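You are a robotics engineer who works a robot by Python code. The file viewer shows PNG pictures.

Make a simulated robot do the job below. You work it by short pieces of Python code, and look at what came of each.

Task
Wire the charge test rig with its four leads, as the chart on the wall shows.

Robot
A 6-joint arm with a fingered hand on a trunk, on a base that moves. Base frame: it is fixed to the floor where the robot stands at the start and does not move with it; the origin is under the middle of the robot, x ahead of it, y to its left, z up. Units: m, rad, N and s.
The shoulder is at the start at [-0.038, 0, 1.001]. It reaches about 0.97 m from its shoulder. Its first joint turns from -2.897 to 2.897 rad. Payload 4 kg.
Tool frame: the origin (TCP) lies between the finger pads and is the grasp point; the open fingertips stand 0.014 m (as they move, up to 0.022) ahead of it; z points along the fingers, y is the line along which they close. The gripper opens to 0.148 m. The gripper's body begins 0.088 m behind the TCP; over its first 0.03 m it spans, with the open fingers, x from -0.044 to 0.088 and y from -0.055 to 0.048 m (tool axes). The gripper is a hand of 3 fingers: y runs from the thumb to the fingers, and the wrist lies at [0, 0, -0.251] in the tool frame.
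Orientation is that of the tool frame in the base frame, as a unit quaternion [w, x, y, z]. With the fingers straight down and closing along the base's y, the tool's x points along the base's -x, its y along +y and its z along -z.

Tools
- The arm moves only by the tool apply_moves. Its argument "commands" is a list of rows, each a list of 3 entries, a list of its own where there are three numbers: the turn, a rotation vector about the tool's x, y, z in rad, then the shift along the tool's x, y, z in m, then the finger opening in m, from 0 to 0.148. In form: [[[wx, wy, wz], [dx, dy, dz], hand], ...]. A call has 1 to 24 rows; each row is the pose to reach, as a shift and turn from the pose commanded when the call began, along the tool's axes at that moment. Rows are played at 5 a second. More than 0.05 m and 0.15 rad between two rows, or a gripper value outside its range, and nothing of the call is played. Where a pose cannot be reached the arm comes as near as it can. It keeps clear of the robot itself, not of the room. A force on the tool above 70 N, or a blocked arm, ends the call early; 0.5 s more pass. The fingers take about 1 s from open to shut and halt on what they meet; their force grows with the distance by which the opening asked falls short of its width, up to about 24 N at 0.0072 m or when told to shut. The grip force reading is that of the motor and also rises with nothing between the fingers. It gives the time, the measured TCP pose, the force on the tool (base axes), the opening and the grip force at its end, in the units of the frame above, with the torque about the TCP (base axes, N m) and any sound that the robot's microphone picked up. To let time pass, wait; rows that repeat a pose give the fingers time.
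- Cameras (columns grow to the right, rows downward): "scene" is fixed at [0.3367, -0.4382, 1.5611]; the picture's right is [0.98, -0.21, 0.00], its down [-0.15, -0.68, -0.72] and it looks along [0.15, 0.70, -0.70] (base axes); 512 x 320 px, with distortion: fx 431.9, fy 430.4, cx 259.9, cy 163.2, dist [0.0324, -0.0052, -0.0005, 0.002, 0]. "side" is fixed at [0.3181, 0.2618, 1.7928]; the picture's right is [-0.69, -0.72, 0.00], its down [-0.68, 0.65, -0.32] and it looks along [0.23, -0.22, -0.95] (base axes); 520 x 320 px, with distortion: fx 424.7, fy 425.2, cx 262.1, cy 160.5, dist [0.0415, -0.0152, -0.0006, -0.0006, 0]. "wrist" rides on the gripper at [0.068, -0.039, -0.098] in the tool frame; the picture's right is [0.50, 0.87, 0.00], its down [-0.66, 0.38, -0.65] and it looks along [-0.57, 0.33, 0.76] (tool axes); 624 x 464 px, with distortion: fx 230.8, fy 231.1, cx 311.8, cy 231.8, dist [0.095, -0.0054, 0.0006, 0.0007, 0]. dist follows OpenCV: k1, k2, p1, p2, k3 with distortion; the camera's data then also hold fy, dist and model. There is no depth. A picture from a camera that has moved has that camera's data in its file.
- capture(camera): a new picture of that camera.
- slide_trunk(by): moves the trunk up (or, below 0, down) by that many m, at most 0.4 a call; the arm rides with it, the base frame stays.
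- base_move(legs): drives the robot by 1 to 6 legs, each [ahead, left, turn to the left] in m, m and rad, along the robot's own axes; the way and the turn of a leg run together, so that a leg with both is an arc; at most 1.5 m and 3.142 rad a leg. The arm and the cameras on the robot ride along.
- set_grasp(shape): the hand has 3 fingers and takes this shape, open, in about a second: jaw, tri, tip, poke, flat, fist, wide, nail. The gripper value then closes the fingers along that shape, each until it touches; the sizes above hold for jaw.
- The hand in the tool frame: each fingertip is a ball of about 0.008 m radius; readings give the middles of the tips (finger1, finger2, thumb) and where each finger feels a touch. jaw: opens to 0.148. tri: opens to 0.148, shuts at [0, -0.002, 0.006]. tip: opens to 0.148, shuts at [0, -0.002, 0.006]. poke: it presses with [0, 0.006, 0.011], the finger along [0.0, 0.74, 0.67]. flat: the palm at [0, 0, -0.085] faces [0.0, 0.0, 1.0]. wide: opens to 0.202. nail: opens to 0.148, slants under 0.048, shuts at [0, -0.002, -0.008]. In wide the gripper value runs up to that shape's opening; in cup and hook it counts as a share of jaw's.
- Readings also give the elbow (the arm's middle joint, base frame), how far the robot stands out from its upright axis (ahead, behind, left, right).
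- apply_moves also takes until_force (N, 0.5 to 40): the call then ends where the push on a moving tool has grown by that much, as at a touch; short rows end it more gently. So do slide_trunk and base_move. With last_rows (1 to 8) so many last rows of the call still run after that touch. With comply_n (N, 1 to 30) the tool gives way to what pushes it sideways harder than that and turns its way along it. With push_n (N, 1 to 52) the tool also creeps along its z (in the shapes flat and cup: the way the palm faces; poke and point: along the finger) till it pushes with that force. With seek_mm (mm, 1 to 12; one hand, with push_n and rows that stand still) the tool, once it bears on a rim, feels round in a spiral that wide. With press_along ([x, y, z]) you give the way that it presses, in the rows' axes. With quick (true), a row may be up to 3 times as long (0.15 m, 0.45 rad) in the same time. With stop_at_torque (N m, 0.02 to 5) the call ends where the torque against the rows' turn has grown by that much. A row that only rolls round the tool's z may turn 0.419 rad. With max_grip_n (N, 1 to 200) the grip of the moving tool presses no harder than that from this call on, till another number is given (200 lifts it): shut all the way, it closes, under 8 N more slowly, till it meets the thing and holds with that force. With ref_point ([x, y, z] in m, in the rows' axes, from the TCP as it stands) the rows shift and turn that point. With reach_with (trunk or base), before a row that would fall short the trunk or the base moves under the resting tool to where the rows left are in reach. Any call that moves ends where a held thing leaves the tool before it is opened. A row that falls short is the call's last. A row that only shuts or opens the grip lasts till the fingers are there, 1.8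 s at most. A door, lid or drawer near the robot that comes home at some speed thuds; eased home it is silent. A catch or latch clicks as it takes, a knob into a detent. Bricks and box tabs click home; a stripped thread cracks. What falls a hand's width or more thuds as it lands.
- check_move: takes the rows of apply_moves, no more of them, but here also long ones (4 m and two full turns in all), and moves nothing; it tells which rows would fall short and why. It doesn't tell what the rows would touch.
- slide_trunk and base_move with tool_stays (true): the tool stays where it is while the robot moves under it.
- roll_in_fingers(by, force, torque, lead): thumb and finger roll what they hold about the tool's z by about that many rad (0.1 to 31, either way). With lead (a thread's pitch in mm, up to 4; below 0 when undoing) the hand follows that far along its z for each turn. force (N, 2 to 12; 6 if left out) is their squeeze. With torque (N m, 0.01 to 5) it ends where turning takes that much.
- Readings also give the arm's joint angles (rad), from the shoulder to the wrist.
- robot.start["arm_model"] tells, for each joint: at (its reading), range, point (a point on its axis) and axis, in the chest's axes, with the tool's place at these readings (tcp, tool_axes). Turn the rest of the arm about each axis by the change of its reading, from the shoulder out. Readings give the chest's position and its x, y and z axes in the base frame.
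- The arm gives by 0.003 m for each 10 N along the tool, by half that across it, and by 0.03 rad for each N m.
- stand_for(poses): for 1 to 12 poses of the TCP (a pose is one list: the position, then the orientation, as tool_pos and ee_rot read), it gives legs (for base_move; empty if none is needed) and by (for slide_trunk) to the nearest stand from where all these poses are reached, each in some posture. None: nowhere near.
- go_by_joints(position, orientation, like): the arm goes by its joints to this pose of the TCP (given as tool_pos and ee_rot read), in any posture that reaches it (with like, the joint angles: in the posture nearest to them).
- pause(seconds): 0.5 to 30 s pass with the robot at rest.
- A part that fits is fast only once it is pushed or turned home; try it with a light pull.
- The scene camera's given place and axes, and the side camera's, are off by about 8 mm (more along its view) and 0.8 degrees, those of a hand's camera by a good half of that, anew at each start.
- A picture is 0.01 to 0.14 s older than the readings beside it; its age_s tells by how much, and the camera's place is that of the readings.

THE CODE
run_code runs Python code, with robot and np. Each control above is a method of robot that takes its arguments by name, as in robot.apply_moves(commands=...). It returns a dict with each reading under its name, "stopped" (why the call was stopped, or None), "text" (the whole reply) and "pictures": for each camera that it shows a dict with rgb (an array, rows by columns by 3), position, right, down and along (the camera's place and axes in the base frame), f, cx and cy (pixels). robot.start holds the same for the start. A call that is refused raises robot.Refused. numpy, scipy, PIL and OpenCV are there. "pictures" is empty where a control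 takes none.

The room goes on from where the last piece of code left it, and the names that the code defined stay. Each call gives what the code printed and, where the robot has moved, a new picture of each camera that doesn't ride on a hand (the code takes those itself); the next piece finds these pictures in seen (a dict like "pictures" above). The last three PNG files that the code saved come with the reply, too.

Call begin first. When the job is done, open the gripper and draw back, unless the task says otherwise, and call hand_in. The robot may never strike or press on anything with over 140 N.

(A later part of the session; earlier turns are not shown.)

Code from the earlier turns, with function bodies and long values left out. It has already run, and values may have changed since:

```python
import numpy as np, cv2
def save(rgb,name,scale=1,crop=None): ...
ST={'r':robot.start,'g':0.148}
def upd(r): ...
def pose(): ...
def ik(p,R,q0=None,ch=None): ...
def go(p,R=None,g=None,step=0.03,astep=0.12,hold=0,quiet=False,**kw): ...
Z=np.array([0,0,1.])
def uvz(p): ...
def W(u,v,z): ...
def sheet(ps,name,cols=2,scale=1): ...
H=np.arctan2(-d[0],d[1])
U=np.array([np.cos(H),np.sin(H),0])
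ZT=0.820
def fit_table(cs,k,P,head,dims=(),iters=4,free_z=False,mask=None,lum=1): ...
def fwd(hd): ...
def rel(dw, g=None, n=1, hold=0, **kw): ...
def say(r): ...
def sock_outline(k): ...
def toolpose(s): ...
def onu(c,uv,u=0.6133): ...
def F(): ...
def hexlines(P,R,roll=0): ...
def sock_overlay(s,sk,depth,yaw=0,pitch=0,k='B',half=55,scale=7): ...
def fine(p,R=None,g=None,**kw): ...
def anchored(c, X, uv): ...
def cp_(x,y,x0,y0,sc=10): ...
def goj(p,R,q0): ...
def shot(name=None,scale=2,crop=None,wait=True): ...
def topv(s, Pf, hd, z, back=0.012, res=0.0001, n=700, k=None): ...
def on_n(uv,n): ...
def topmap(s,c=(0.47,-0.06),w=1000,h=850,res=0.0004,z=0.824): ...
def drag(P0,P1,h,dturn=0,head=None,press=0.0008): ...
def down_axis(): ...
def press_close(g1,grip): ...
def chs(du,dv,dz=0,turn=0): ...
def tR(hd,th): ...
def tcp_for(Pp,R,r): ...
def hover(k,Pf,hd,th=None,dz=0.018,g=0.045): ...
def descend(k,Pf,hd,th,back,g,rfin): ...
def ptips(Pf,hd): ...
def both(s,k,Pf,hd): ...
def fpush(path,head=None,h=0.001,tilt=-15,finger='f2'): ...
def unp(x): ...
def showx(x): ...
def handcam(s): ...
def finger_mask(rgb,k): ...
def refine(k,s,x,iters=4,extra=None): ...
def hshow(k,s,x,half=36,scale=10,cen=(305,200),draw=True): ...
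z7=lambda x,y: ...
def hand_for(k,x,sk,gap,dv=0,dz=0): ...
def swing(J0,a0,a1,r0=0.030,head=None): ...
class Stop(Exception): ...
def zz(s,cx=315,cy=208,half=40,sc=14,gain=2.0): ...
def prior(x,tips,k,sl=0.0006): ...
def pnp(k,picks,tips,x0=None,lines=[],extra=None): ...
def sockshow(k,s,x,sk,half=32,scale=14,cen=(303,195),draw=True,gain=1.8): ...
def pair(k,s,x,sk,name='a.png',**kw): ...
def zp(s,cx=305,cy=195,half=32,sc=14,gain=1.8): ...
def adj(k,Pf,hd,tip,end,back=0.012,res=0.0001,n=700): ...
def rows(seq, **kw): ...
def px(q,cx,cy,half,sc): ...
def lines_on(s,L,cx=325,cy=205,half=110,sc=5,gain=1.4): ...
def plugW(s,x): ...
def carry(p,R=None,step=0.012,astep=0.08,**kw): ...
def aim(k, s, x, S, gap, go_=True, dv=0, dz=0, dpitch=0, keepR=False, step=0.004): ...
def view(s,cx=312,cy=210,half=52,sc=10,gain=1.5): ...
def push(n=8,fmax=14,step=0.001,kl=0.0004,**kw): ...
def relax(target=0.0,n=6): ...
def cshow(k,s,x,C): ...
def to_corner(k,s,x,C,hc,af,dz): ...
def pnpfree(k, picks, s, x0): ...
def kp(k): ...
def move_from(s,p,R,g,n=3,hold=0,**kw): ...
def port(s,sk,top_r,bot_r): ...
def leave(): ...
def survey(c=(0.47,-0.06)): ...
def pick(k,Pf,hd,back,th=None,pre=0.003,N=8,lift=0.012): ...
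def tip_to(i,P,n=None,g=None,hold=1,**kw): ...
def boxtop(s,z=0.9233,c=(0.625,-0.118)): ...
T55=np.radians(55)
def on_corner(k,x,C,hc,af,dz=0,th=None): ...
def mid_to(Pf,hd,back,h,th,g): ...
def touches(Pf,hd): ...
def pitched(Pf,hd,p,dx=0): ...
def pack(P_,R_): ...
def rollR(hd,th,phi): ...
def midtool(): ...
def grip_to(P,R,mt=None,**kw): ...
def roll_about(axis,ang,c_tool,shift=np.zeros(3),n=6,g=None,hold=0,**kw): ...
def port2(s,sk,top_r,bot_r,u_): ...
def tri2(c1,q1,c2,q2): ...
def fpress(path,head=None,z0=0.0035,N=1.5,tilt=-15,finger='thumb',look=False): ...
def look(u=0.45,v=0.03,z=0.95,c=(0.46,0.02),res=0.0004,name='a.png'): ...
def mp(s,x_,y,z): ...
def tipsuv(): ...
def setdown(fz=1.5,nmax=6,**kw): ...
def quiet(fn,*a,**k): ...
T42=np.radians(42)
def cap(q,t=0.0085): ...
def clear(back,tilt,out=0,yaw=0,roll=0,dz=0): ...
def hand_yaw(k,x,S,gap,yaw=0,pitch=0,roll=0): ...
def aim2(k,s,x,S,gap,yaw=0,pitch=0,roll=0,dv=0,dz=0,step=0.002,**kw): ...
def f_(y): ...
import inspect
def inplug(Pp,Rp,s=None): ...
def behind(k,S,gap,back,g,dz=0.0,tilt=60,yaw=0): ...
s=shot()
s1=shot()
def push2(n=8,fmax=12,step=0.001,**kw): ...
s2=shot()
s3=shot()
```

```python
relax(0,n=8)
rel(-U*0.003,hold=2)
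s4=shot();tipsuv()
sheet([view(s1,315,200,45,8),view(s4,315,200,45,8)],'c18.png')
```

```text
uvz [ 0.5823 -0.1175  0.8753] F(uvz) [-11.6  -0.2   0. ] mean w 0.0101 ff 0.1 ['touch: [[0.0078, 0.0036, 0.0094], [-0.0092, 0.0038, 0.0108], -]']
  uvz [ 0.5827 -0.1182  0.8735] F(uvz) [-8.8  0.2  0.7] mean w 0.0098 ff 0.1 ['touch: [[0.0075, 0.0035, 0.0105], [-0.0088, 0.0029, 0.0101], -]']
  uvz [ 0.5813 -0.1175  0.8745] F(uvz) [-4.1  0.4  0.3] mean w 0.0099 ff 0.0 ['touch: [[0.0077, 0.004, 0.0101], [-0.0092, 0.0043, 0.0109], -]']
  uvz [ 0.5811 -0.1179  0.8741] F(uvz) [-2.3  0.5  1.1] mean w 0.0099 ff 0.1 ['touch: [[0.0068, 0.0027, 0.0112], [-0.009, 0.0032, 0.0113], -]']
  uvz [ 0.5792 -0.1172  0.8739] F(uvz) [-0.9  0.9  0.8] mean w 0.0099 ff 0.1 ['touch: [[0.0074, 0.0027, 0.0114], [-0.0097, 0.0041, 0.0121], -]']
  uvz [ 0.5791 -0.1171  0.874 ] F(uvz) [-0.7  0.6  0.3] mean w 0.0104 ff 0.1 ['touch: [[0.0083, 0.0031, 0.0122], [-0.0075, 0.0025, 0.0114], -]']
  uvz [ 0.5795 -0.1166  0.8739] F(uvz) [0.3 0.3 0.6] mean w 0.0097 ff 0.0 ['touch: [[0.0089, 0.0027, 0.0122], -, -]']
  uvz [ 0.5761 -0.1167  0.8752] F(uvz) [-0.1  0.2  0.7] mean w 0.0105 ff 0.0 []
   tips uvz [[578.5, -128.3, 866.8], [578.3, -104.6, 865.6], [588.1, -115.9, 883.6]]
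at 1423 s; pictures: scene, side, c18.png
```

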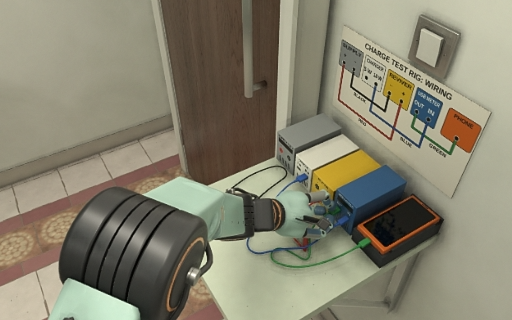

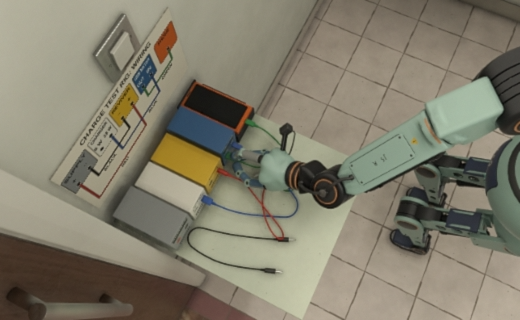

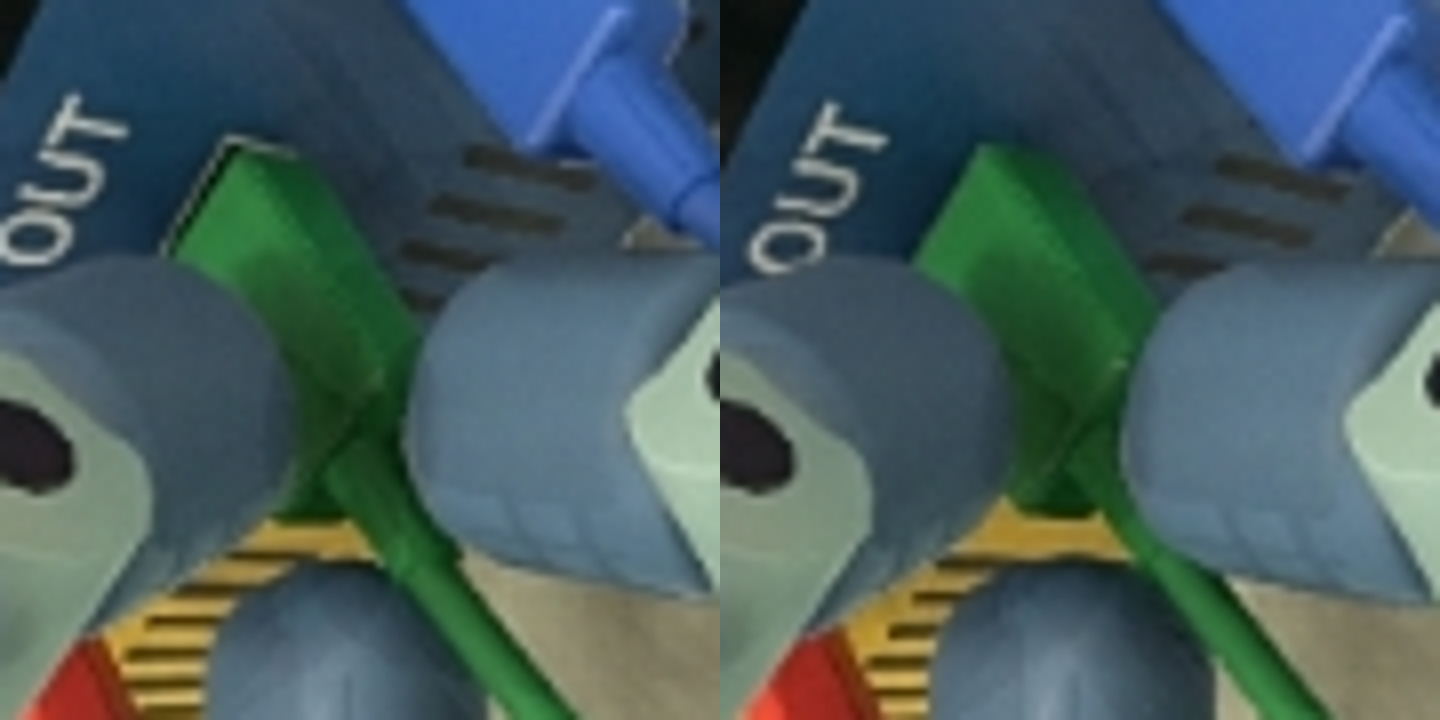

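```python
rows([(-U*0.001,0.014),(-U*0.001,0.014)])
rel(Z*0.022-U*0.002,n=6)
leave()
s=look(u=0.47,v=-0.03,z=0.96,c=(0.47,-0.05),res=0.0004,name='c19.png')
save(s['rgb'],'c20.png',2)
```

```text
uvz [ 0.5759 -0.1175  0.875 ] F(uvz) [0.2 0.2 0.5]  w 0.0145 ff 0.1 []
   tips [[13.2, 7.9, 5.5], [-13.0, 8.1, 6.4], [0.5, -15.2, 6.6]]
  uvz [ 0.5735 -0.1164  0.8967] F(uvz) [-0.2  0.6 -0.1]  w 0.0145 ff 0.1 []
  uvz [ 0.5632 -0.1178  0.9274] F(uvz) [-0.5 -1.1 -1.1]  w 0.0145 ff 0.1 []
at 1430 s; pictures: scene, side, c19.png, c20.png
```

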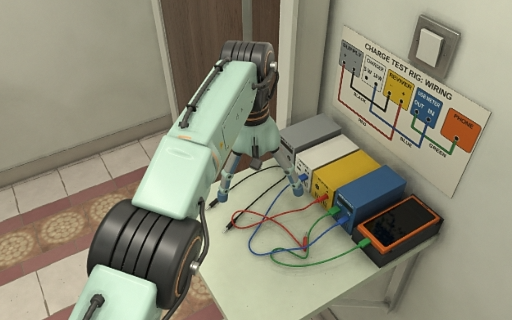

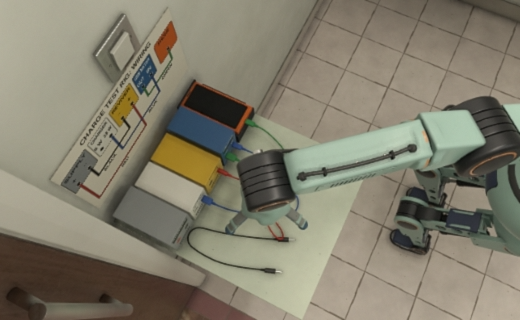

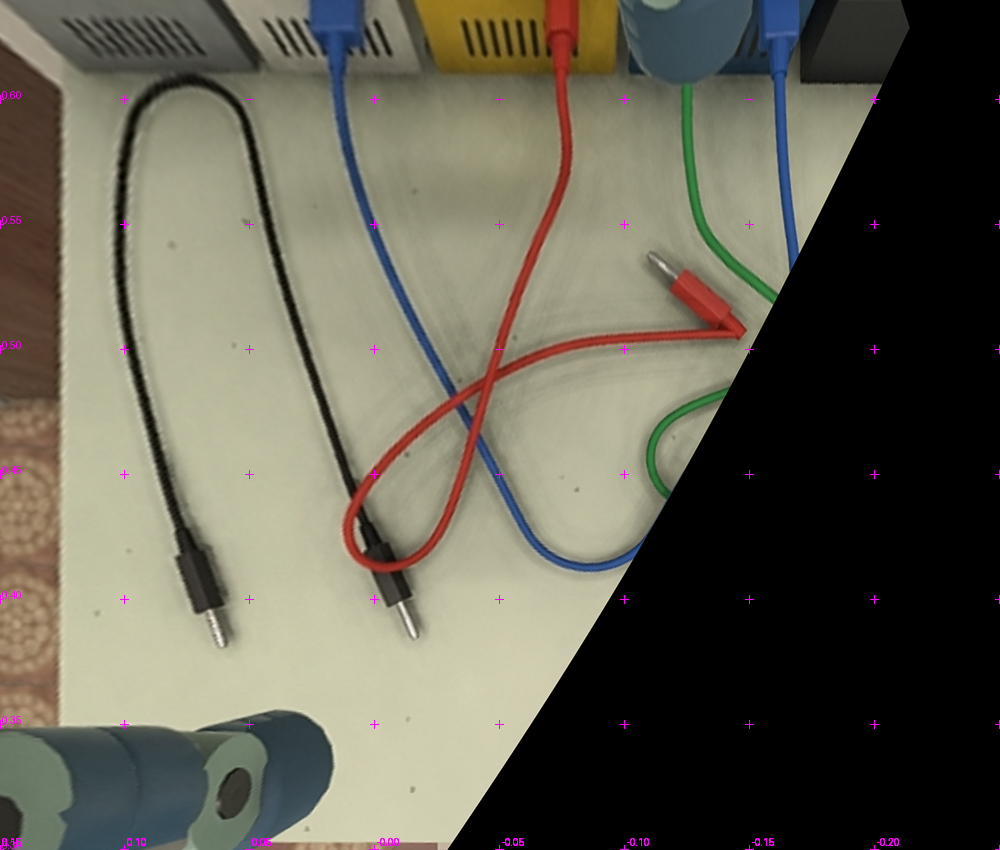

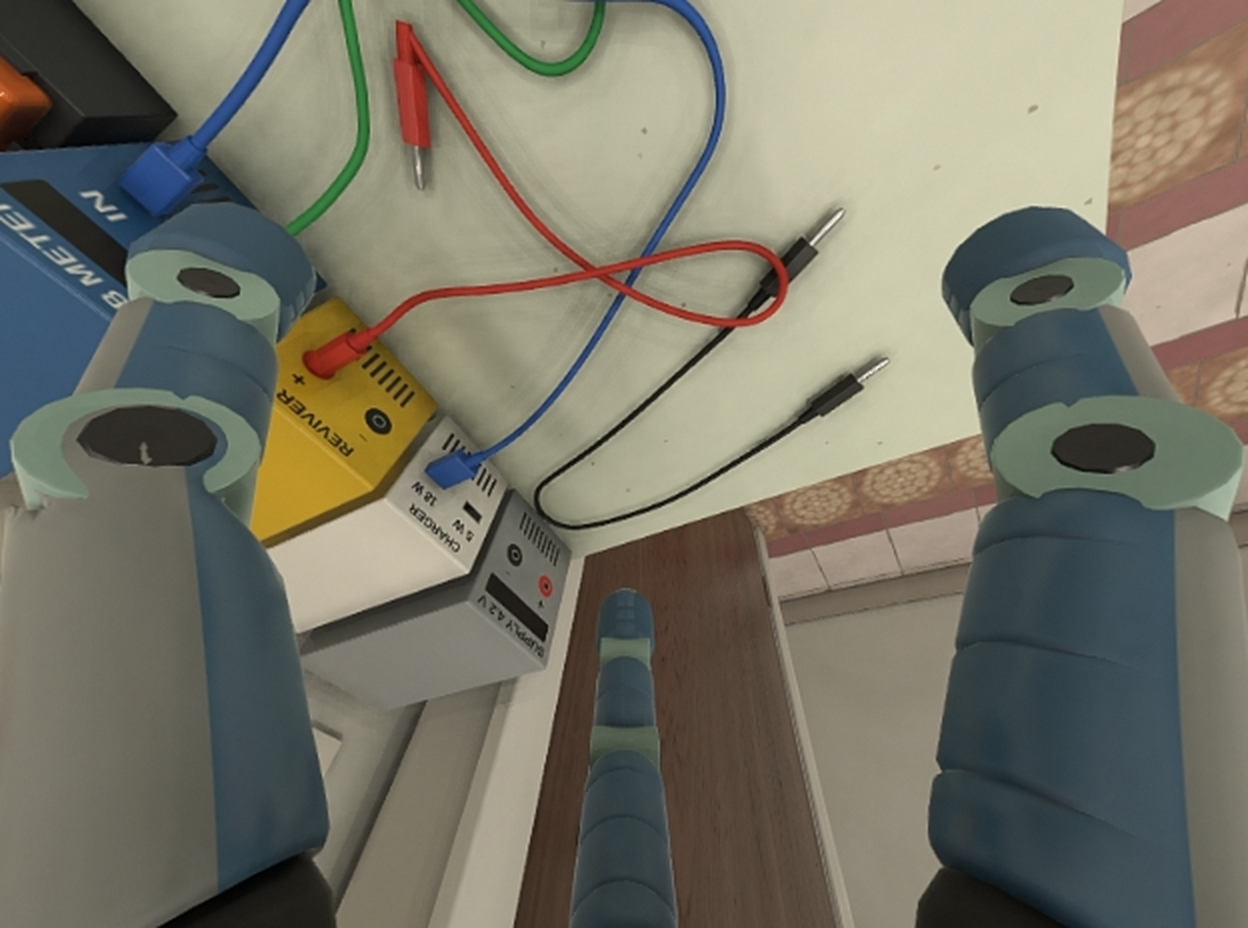

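```python
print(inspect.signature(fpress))
q=mp(s,655,336,ZT+0.003);print(q, mp(s,742,333,ZT+0.005), mp(s,652,257,ZT+0.005))
fpress([(q[0],q[1]),(0.48,-0.097),(0.452,-0.084)])
s=look(u=0.47,v=-0.06,z=0.96,c=(0.47,-0.07),res=0.0004,name='c21.png')
```

```text
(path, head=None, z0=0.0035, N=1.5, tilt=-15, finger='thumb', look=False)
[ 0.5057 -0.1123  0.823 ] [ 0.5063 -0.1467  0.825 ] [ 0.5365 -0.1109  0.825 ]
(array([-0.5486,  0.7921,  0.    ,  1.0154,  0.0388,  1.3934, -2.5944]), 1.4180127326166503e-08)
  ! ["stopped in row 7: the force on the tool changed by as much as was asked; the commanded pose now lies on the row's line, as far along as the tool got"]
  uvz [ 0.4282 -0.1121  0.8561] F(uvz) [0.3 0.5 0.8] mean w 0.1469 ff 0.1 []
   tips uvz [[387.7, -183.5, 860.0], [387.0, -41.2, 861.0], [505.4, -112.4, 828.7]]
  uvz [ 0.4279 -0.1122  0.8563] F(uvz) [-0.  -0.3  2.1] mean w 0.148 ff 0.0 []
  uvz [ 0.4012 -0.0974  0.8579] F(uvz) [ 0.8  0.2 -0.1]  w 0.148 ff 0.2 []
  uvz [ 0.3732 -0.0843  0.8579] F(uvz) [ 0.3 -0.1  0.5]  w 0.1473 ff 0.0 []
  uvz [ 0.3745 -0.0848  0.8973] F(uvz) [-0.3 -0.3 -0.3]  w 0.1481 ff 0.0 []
at 1447 s; pictures: scene, side, c21.png
```

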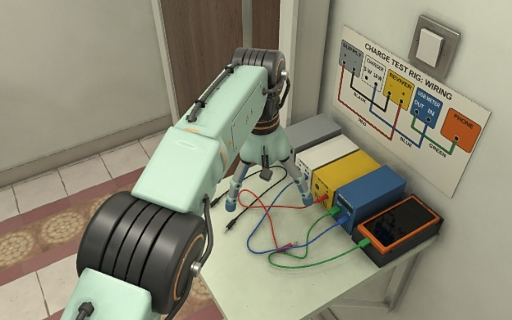

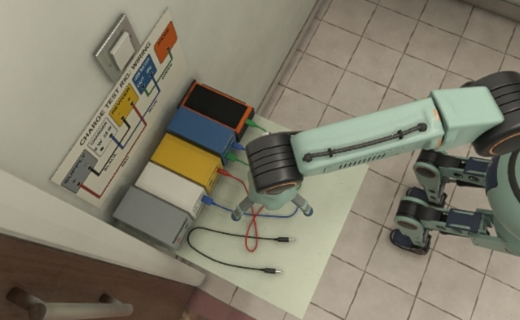

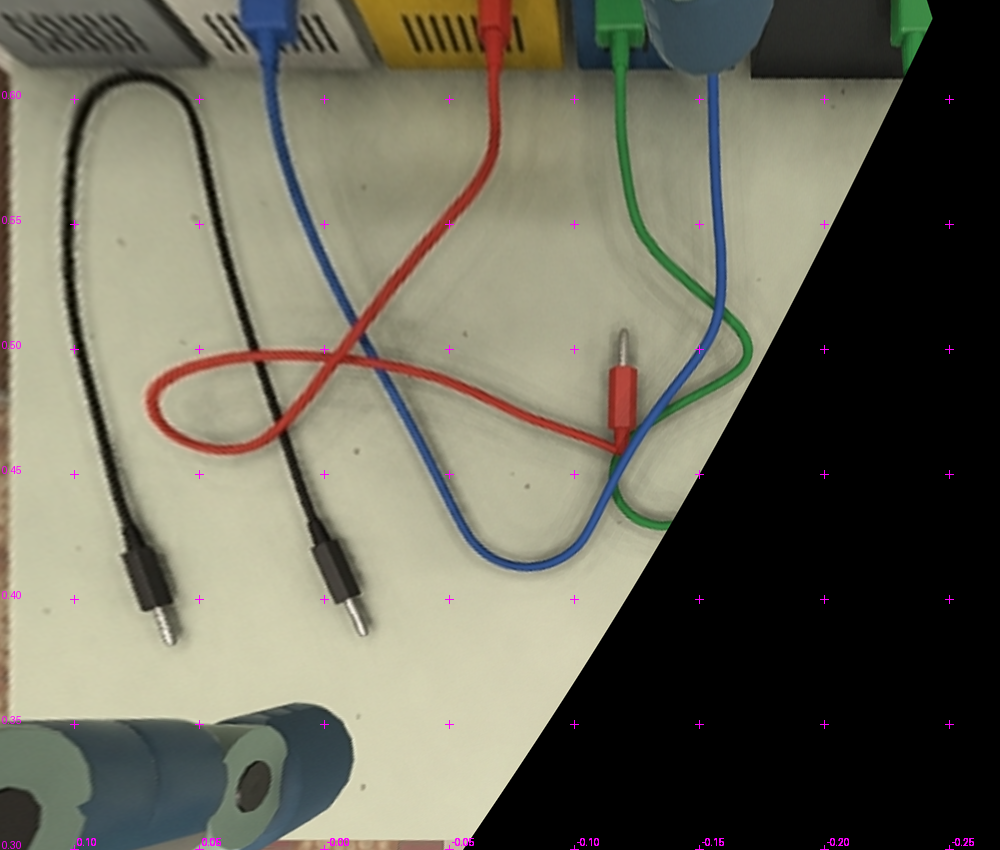

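```python
q=mp(s,560,433,ZT+0.003);print(q)
fpress([(q[0],q[1]),(0.472,-0.07),(0.476,-0.048)])
s=look(u=0.47,v=-0.05,z=0.96,c=(0.47,-0.06),res=0.0004,name='c22.png')
```

```text
[ 0.4668 -0.0941  0.823 ]
(array([-0.6067,  0.7216,  0.    ,  1.166 ,  0.0429,  1.3111, -2.5406]), 2.911396409819889e-09)
  ! ["stopped in row 8: the force on the tool changed by as much as was asked; the commanded pose now lies on the row's line, as far along as the tool got"]
  uvz [ 0.3896 -0.0946  0.8569] F(uvz) [0.6 0.  0.9] mean w 0.147 ff 0.2 []
   tips uvz [[349.0, -165.9, 861.2], [348.6, -23.6, 861.3], [466.9, -95.2, 829.6]]
  uvz [ 0.3899 -0.0948  0.8566] F(uvz) [-0.2  0.5  1.9] mean w 0.1479 ff 0.0 []
  uvz [ 0.3954 -0.0707  0.8562] F(uvz) [-0.5 -1.2  2. ]  w 0.1476 ff 0.0 []
  uvz [ 0.3987 -0.048   0.8564] F(uvz) [-0.1 -1.7  1.9]  w 0.1476 ff 0.1 []
  uvz [ 0.3995 -0.0467  0.8957] F(uvz) [ 0.3  0.1 -0.8]  w 0.1476 ff 0.0 []
at 1464 s; pictures: scene, side, c22.png
```

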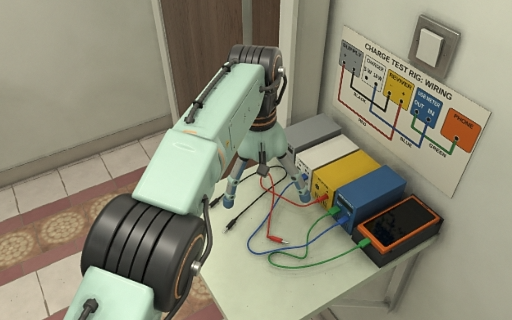

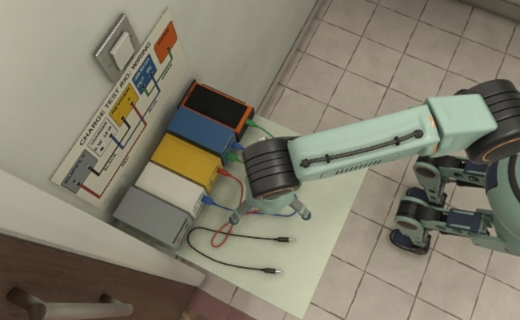

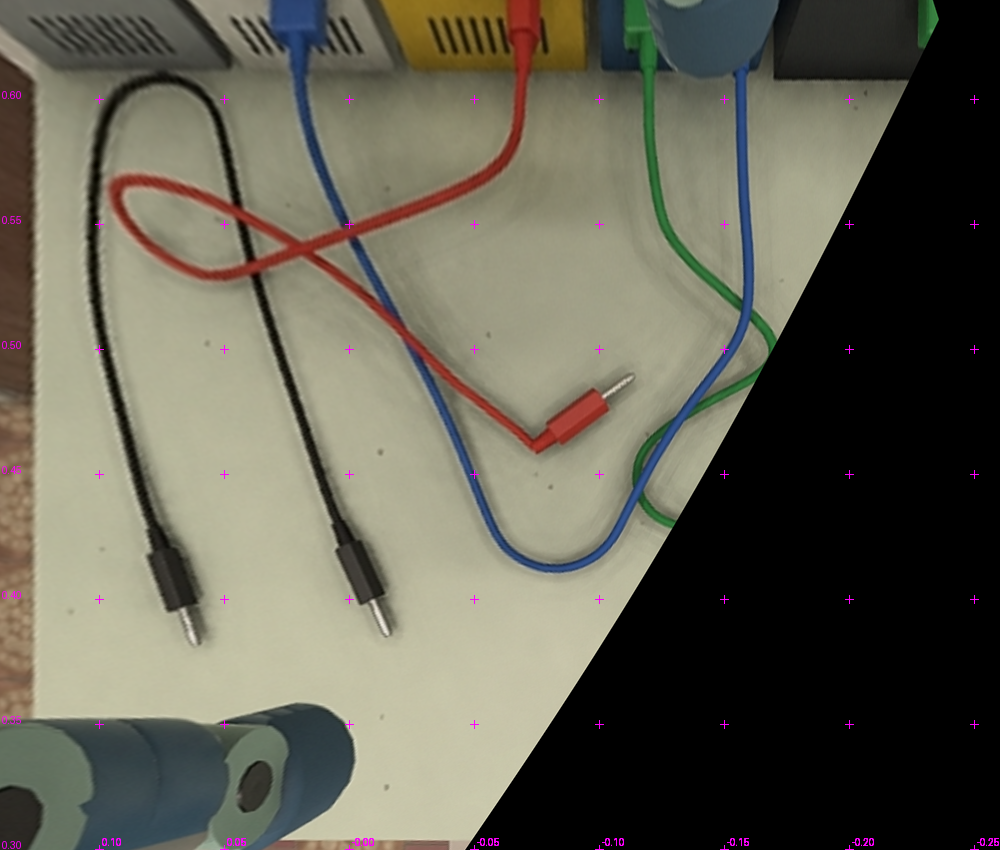

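```python
print(ST['r']['robot x, y, heading'],ST['r']['trunk travel left (down, up)'])
f_r=mp(s,603,399,ZT+0.005);print(f_r,mp(s,633,377,ZT+0.005),mp(s,535,446,ZT+0.005))
go(W(0.43,-0.20,0.97),tR(H-np.radians(30),np.radians(25)),g=0.045,quiet=True)
r=upd(robot.base_move(legs=[[0,0.25,0]]));say(r);print(r['robot x, y, heading'],r['joint angles'])
```

```text
[0.1181, -0.4342, 0.348] [-0.167, 0.15]
[ 0.48   -0.1014  0.825 ] [ 0.4887 -0.1134  0.825 ] [ 0.4613 -0.0743  0.825 ]
  uvz [0.4259 0.0475 0.9686] F(uvz) [-0.9  0.   0.4]  w 0.0463 ff 0.0 []
[0.0285, -0.2038, 0.348] [-0.677, 0.29, 0.0, 1.665, -0.656, 0.972, -1.59]
at 1469 s; pictures: scene, side
```

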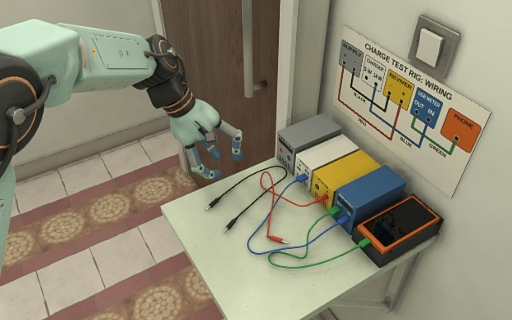

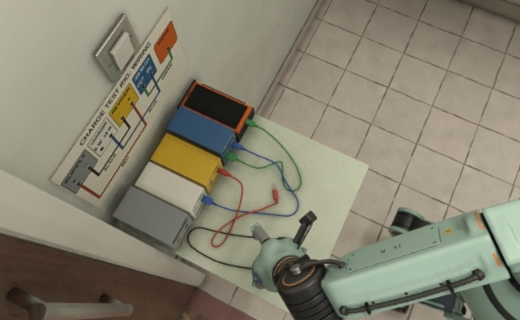

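```python
Pr=W(0.480,-0.1014,ZT+0.0049);hr=H+np.radians(-53)
print(ik(Pr+Z*0.01,tR(hr,T42)), ik(W(0.305,-0.12,0.835),tR(H-np.radians(88),T55)))
s=hover('B',Pr,hr,th=T42,dz=0.022)
Pr,hr,_=fit_table([toolpose(s)[0]],'B',Pr,hr)
sheet(both(s,'B',Pr,hr),'c23.png')
```

```text
(array([-0.4745,  0.5433,  0.    ,  1.7822, -1.1543,  0.9095, -0.8731]), 2.89565948671964e-13) (array([-0.6446,  0.582 ,  0.    ,  1.9307, -0.8527,  1.3451, -0.3318]), 1.6060395913211236e-10)
[-0.538, 0.508, 0.0, 1.765, -1.093, 0.972, -0.911]
B uvz [ 0.4786 -0.1028  0.8249] head-H -57.1 {} n 43 med 0.37
at 1472 s; pictures: scene, side, c23.png
```

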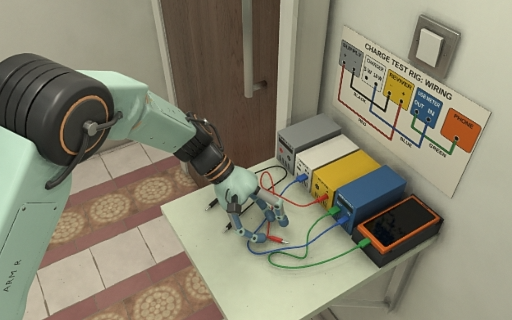

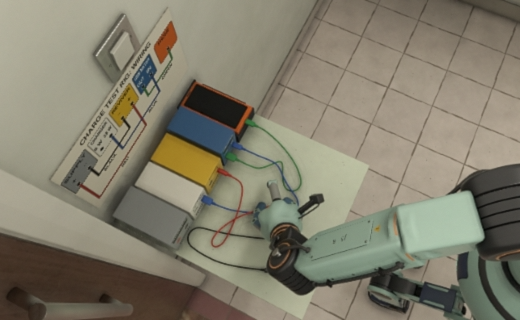

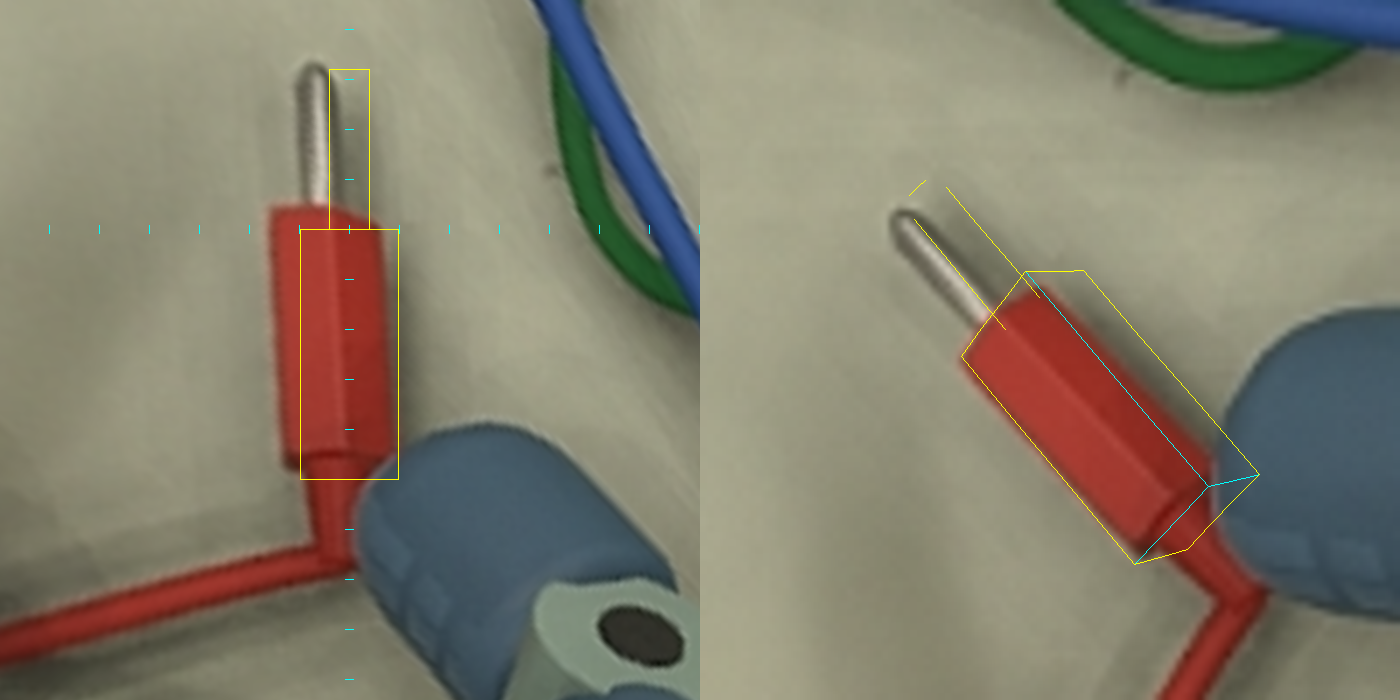

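```python
Pr,hr=adj('B',Pr,hr,(314,62),(336,570))
s=descend('B',Pr,hr,T42,0.014,0.020,0.0125)
sheet(both(s,'B',Pr,hr),'c24.png')
```

```text
len 0.0508 uvz [ 0.4815 -0.102   0.8249] head -54.6
  ! ['touch: [[0.0109, 0.0114, 0.0148], [-0.0107, 0.0124, 0.0154], -]', "stopped in row 9: the force on the tool changed by as much as was asked; the commanded pose now lies on the row's line, as far along as the tool got"]
  uvz [ 0.4731 -0.0921  0.8389] F(uvz) [-0.  -0.1  2.6] mean w 0.0202 ff 0.1 ['touch: [[0.012, 0.0124, 0.0154], [-0.0106, 0.0121, 0.015], -]']
  tips in plug frame mm [[-15.6, -16.4, 9.1], [-14.9, 14.4, 8.5], [4.3, -0.6, 26.4]]
at 1477 s; pictures: scene, side, c24.png
```

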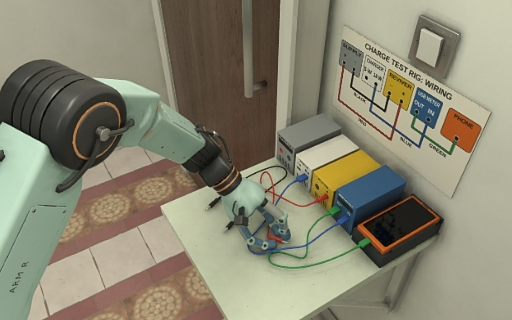

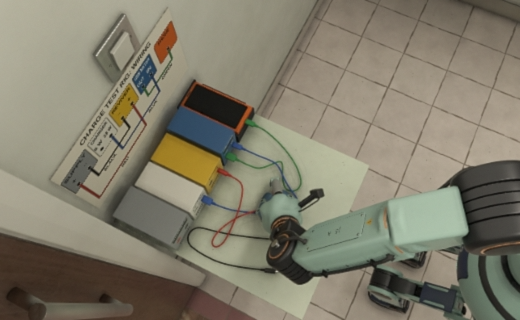

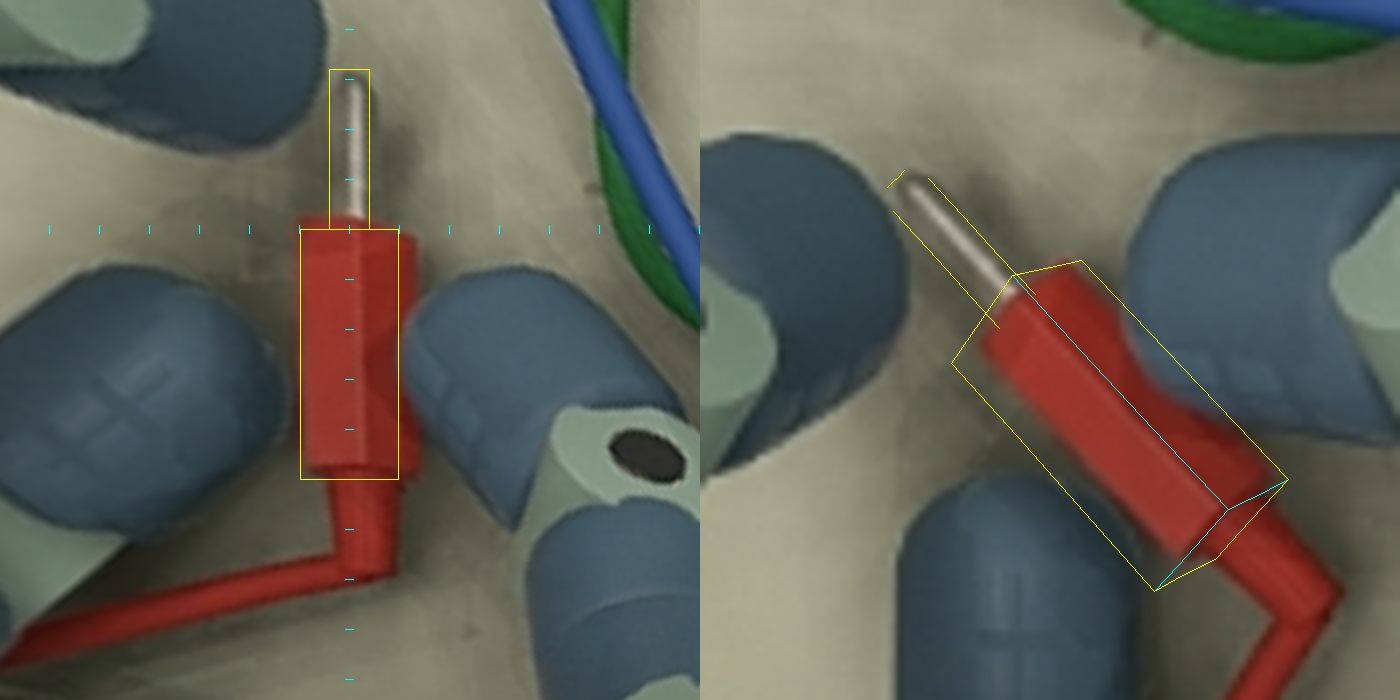

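```python
rows([(-Z*.001,0.020),(-Z*.0015,0.016),(-Z*.002,0.005),(-Z*.002,0.005),(-Z*.002,0.005)],max_grip_n=6)
s1=shot();ptips(Pr,hr);touches(Pr,hr)
rel(Z*0.009,n=4,hold=2)
s2=shot();ptips(Pr,hr)
sheet([view(s1,312,215,52,7),view(s2,312,215,52,7)],'c25.png')
```

```text
uvz [ 0.4738 -0.0918  0.8359] F(uvz) [0.1 0.7 0.2] mean w 0.0132 ff 6.1 ['touch: [[0.0045, 0.0061, 0.0067], [-0.0039, 0.0049, 0.0081], -]']
   tips [[9.1, 2.6, 3.3], [-8.8, 4.9, 2.7], [0.0, -9.1, 2.8]]
  tips in plug frame mm [[-12.5, -9.5, 11.7], [-14.6, 8.4, 10.6], [-4.1, -0.4, 19.9]]
  touches [[-12.2, -4.9, 5.8, 7.5], [-12.1, 3.2, 7.4, 6.6], '-']
  uvz [ 0.4736 -0.0922  0.8443] F(uvz) [-0.   0.3 -0.4] mean w 0.0132 ff 5.9 ['touch: [[0.0039, 0.0062, 0.0079], [-0.0039, 0.0051, 0.0078], -]']
  tips in plug frame mm [[-12.2, -9.7, 20.0], [-14.3, 8.2, 18.9], [-3.9, -0.6, 28.2]]
at 1485 s; pictures: scene, side, c25.png
```

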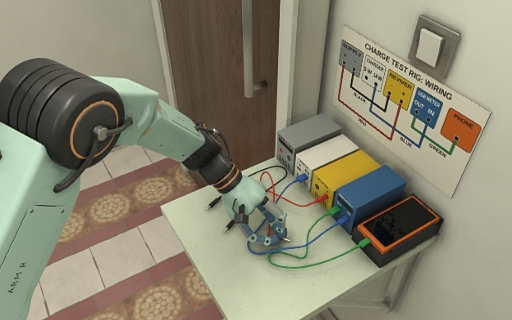

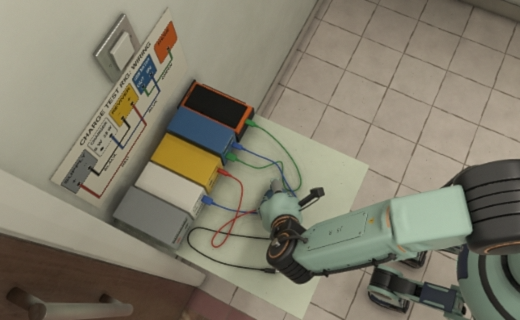

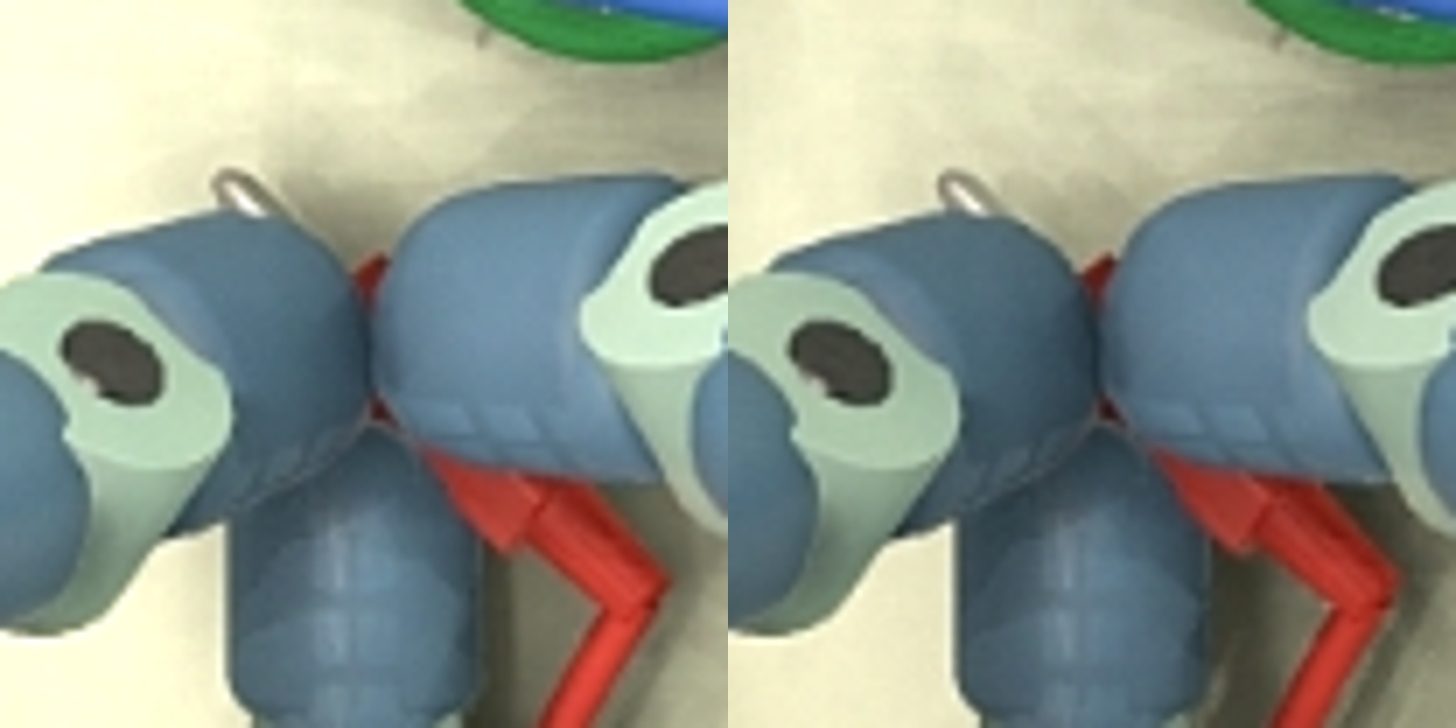

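```python
mt=midtool()
rel(Z*0.004,n=2)
z_=(pose()[0]+pose()[1]@mt)[2];print(z_)
grip_to(W(0.43,-0.088,z_),tR(H-np.radians(60),T42),mt,step=0.005)
s1=shot();say(ST['r'])
grip_to(W(0.385,-0.10,z_),tR(H-np.radians(70),T42),mt,step=0.005)
s2=shot();say(ST['r'])
sheet([view(s1,312,215,90,4),view(s2,312,215,90,4)],'c26.png')
```

```text
uvz [ 0.4731 -0.0913  0.8498] F(uvz) [ 0.2 -0.6 -0.5]  w 0.0132 ff 5.9 ['touch: [[0.0037, 0.0064, 0.0078], [-0.0037, 0.0054, 0.0078], -]']
0.8450606852831456
  uvz [ 0.4323 -0.0885  0.8492] F(uvz) [0.2 0.1 0. ] mean w 0.0132 ff 5.8 ['touch: [[0.0034, 0.0063, 0.0078], [-0.0038, 0.005, 0.0082], -]']
  uvz [ 0.3828 -0.1018  0.8508] F(uvz) [0.  0.2 0.3] mean w 0.0132 ff 6.2 ['touch: [[0.0034, 0.0068, 0.0078], [-0.0041, 0.0046, 0.0075], -]']
at 1493 s; pictures: scene, side, c26.png
```

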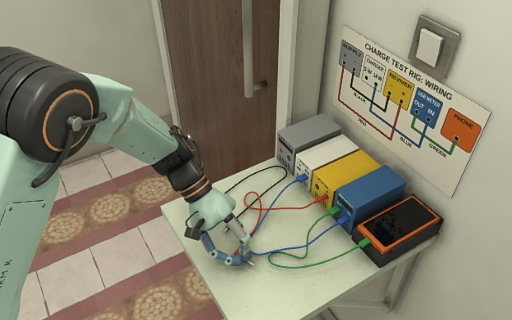

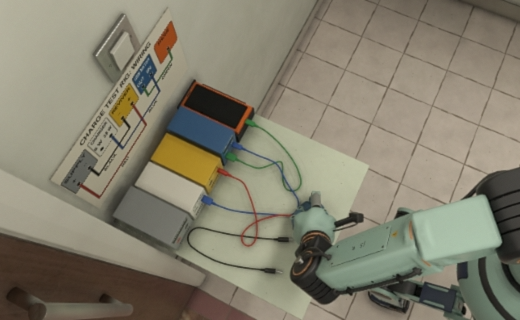

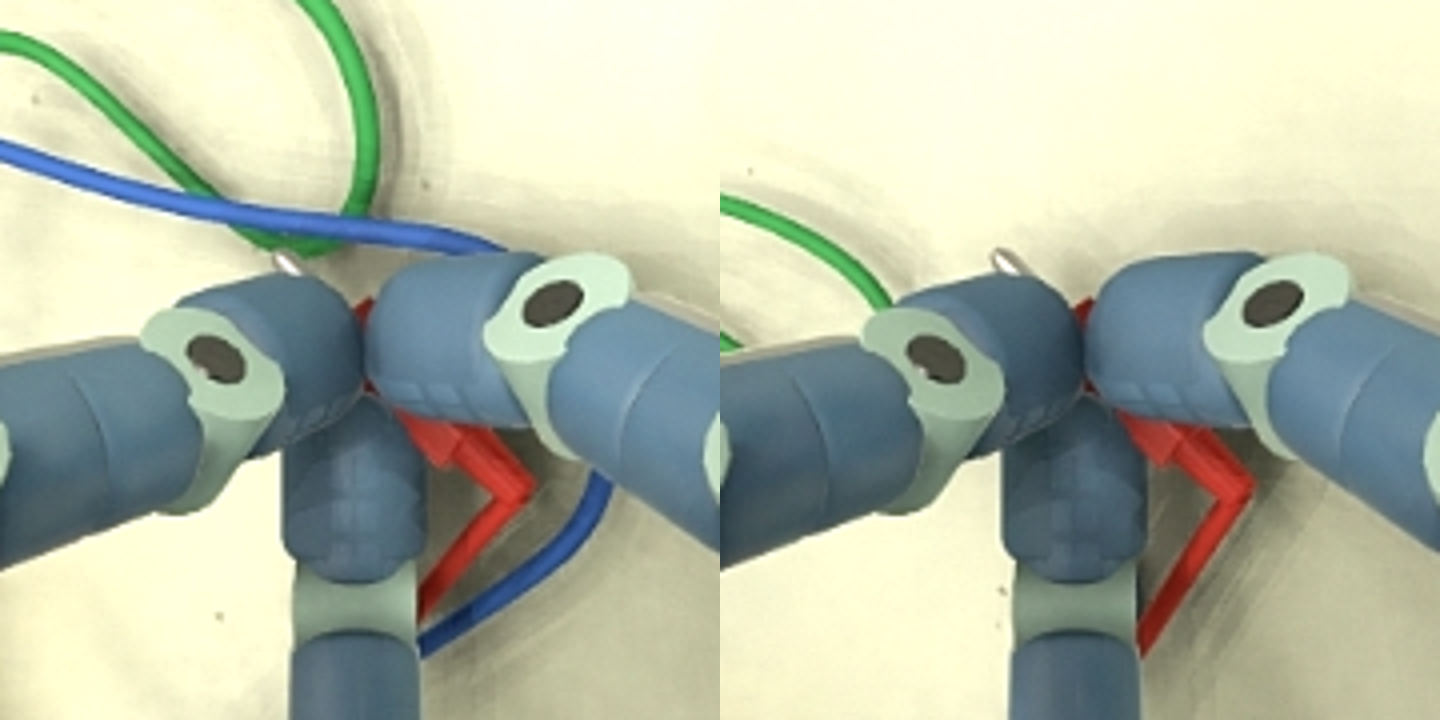

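```python
grip_to(W(0.36,-0.13,z_-0.007),tR(H-np.radians(78),T42),mt,step=0.005)
grip_to(W(0.335,-0.185,z_-0.009),tR(H-np.radians(85),T42),mt,step=0.005)
say(ST['r'])
rel(-Z*0.002,hold=1)
setdown(0.8)
rows([(Z*0.001,0.022),(Z*0.002,0.03),(Z*0.003,0.03)])
s1=shot()
rel(Z*0.03,n=3)
s=look(u=0.42,v=-0.03,z=0.96,c=(0.45,-0.05),res=0.0004,name='c27.png')
```

```text
uvz [ 0.3331 -0.1862  0.84  ] F(uvz) [-1.1 -0.6 -0.2]  w 0.013 ff 6.0 ['touch: [[0.0037, 0.0053, 0.008], [-0.0035, 0.004, 0.0057], -]']
  uvz [ 0.3348 -0.1868  0.838 ] F(uvz) [-0.7 -0.3 -0.2]  w 0.013 ff 6.3 ['touch: [[0.0039, 0.0054, 0.0083], [-0.0038, 0.0039, 0.0069], -]']
  uvz [ 0.3345 -0.1872  0.8377] F(uvz) [ 0.   0.1 -0.1] mean w 0.013 ff 6.1 ['touch: [[0.004, 0.0046, 0.0085], [-0.0044, 0.004, 0.0053], -]']
  uvz [ 0.3346 -0.1866  0.8361] F(uvz) [0.  0.1 0.7] mean w 0.013 ff 6.2 ['touch: [[0.0042, 0.0053, 0.007], [-0.0047, 0.0037, 0.0054], -]']
  uvz [ 0.3345 -0.1865  0.8356] F(uvz) [ 0.  -0.2  1.5] mean w 0.012 ff 5.7 ['touch: [[0.0043, 0.0039, 0.0073], [-0.0041, 0.0033, 0.0055], -]']
   tips uvz [[325.4, -187.4, 831.3], [343.0, -186.2, 830.8], [335.3, -195.1, 839.6]]
  uvz [ 0.3337 -0.1864  0.8396] F(uvz) [ 0.6 -1.1  7.4]  w 0.0335 ff 0.0 ['touch: [[0.0187, 0.0153, 0.0137], [-0.0177, 0.0141, 0.0139], -]']
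   tips [[21.3, 10.7, 5.6], [-20.7, 10.0, 4.8], [-0.4, -23.6, 5.2]]
  uvz [ 0.3345 -0.1876  0.8682] F(uvz) [0.8 0.1 0.5]  w 0.0309 ff 0.1 []
at 1510 s; pictures: scene, side, c27.png
```

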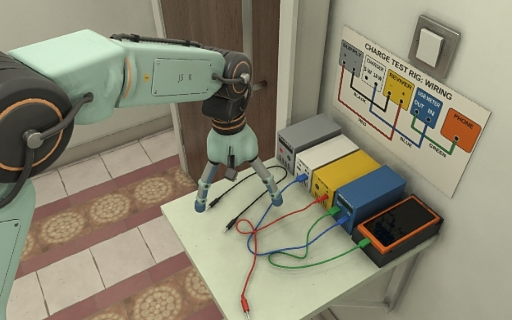

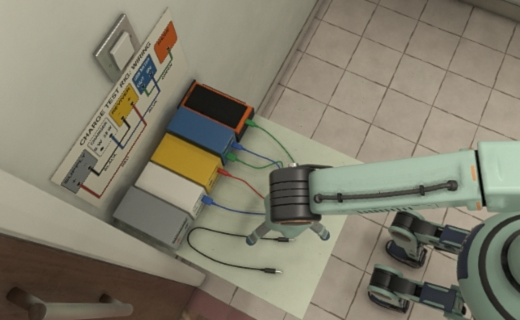

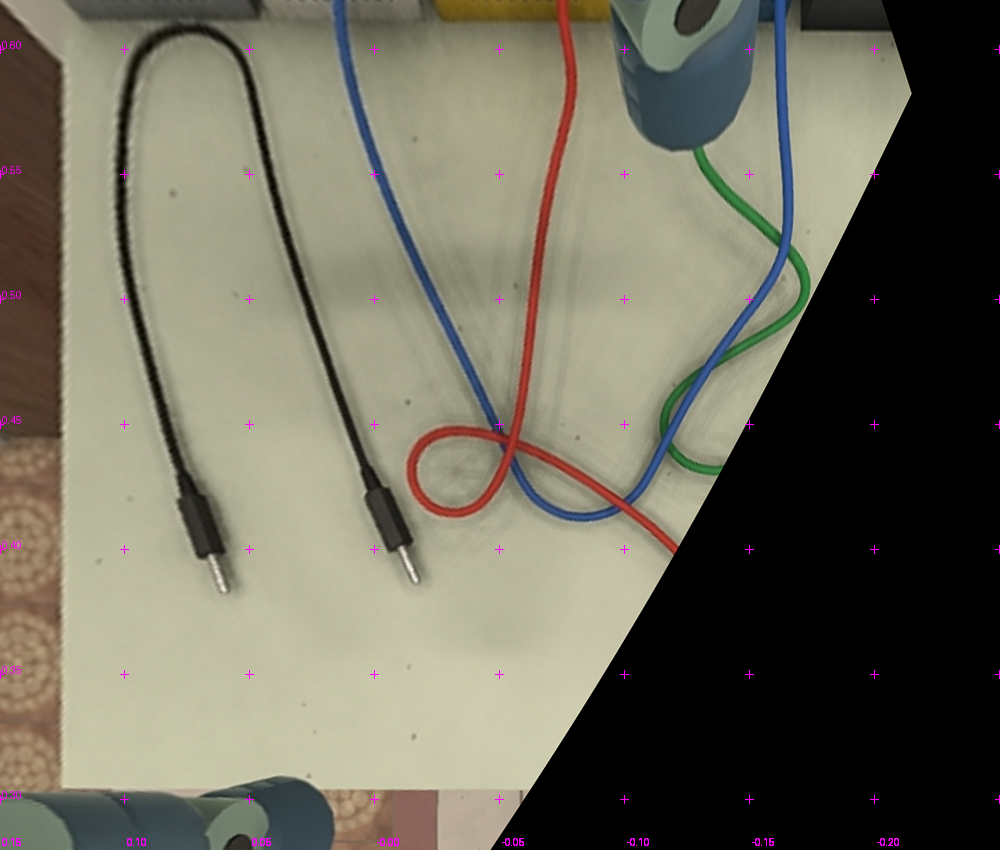

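```python
t_,e_=mp(s,225,591,ZT+0.005),mp(s,185,476,ZT+0.005);d_=W(*t_)-W(*e_);print(t_,e_,np.linalg.norm(d_))
hb=np.arctan2(d_[1],d_[0]);Pb=W(*t_)-fwd(hb)*0.016;Pb[2]=ZT+0.0049;print(uvz(Pb),np.degrees(hb-H))
hrv=hb+np.pi
for hh in [18,50,92,110]: print(hh,ik(W(0.335,0.04,0.84),tR(H+np.radians(hh),T42)))
s=hover('B',Pb+fwd(hrv)*0.025,hrv,th=T42,dz=0.022)
sheet(both(s,'B',Pb,hb),'c28.png')
```

```text
[0.3834 0.0592 0.825 ] [0.4292 0.0751 0.825 ] 0.04849077121768678
[0.3985 0.0644 0.8249] -160.8209919657374
18 (array([-0.6463,  0.2454,  0.    ,  2.4557, -2.5036,  0.5289, -0.3981]), 2.4408008036867055e-11)
50 (array([-0.3524,  0.2313,  0.    ,  2.4279, -0.7127, -0.447 , -2.9235]), 1.1817531911357445e-12)
92 (array([-0.1683,  0.3673,  0.    ,  2.1029, -1.9752, -0.7683, -2.4262]), 8.752933276611095e-11)
110 (array([-0.1706,  0.4532,  0.    ,  1.9171, -2.2549, -0.9594, -2.411 ]), 2.874564655636794e-14)
[-0.618, 0.276, 0.0, 2.25, -2.344, 0.38, -0.627]
at 1514 s; pictures: scene, side, c28.png
```

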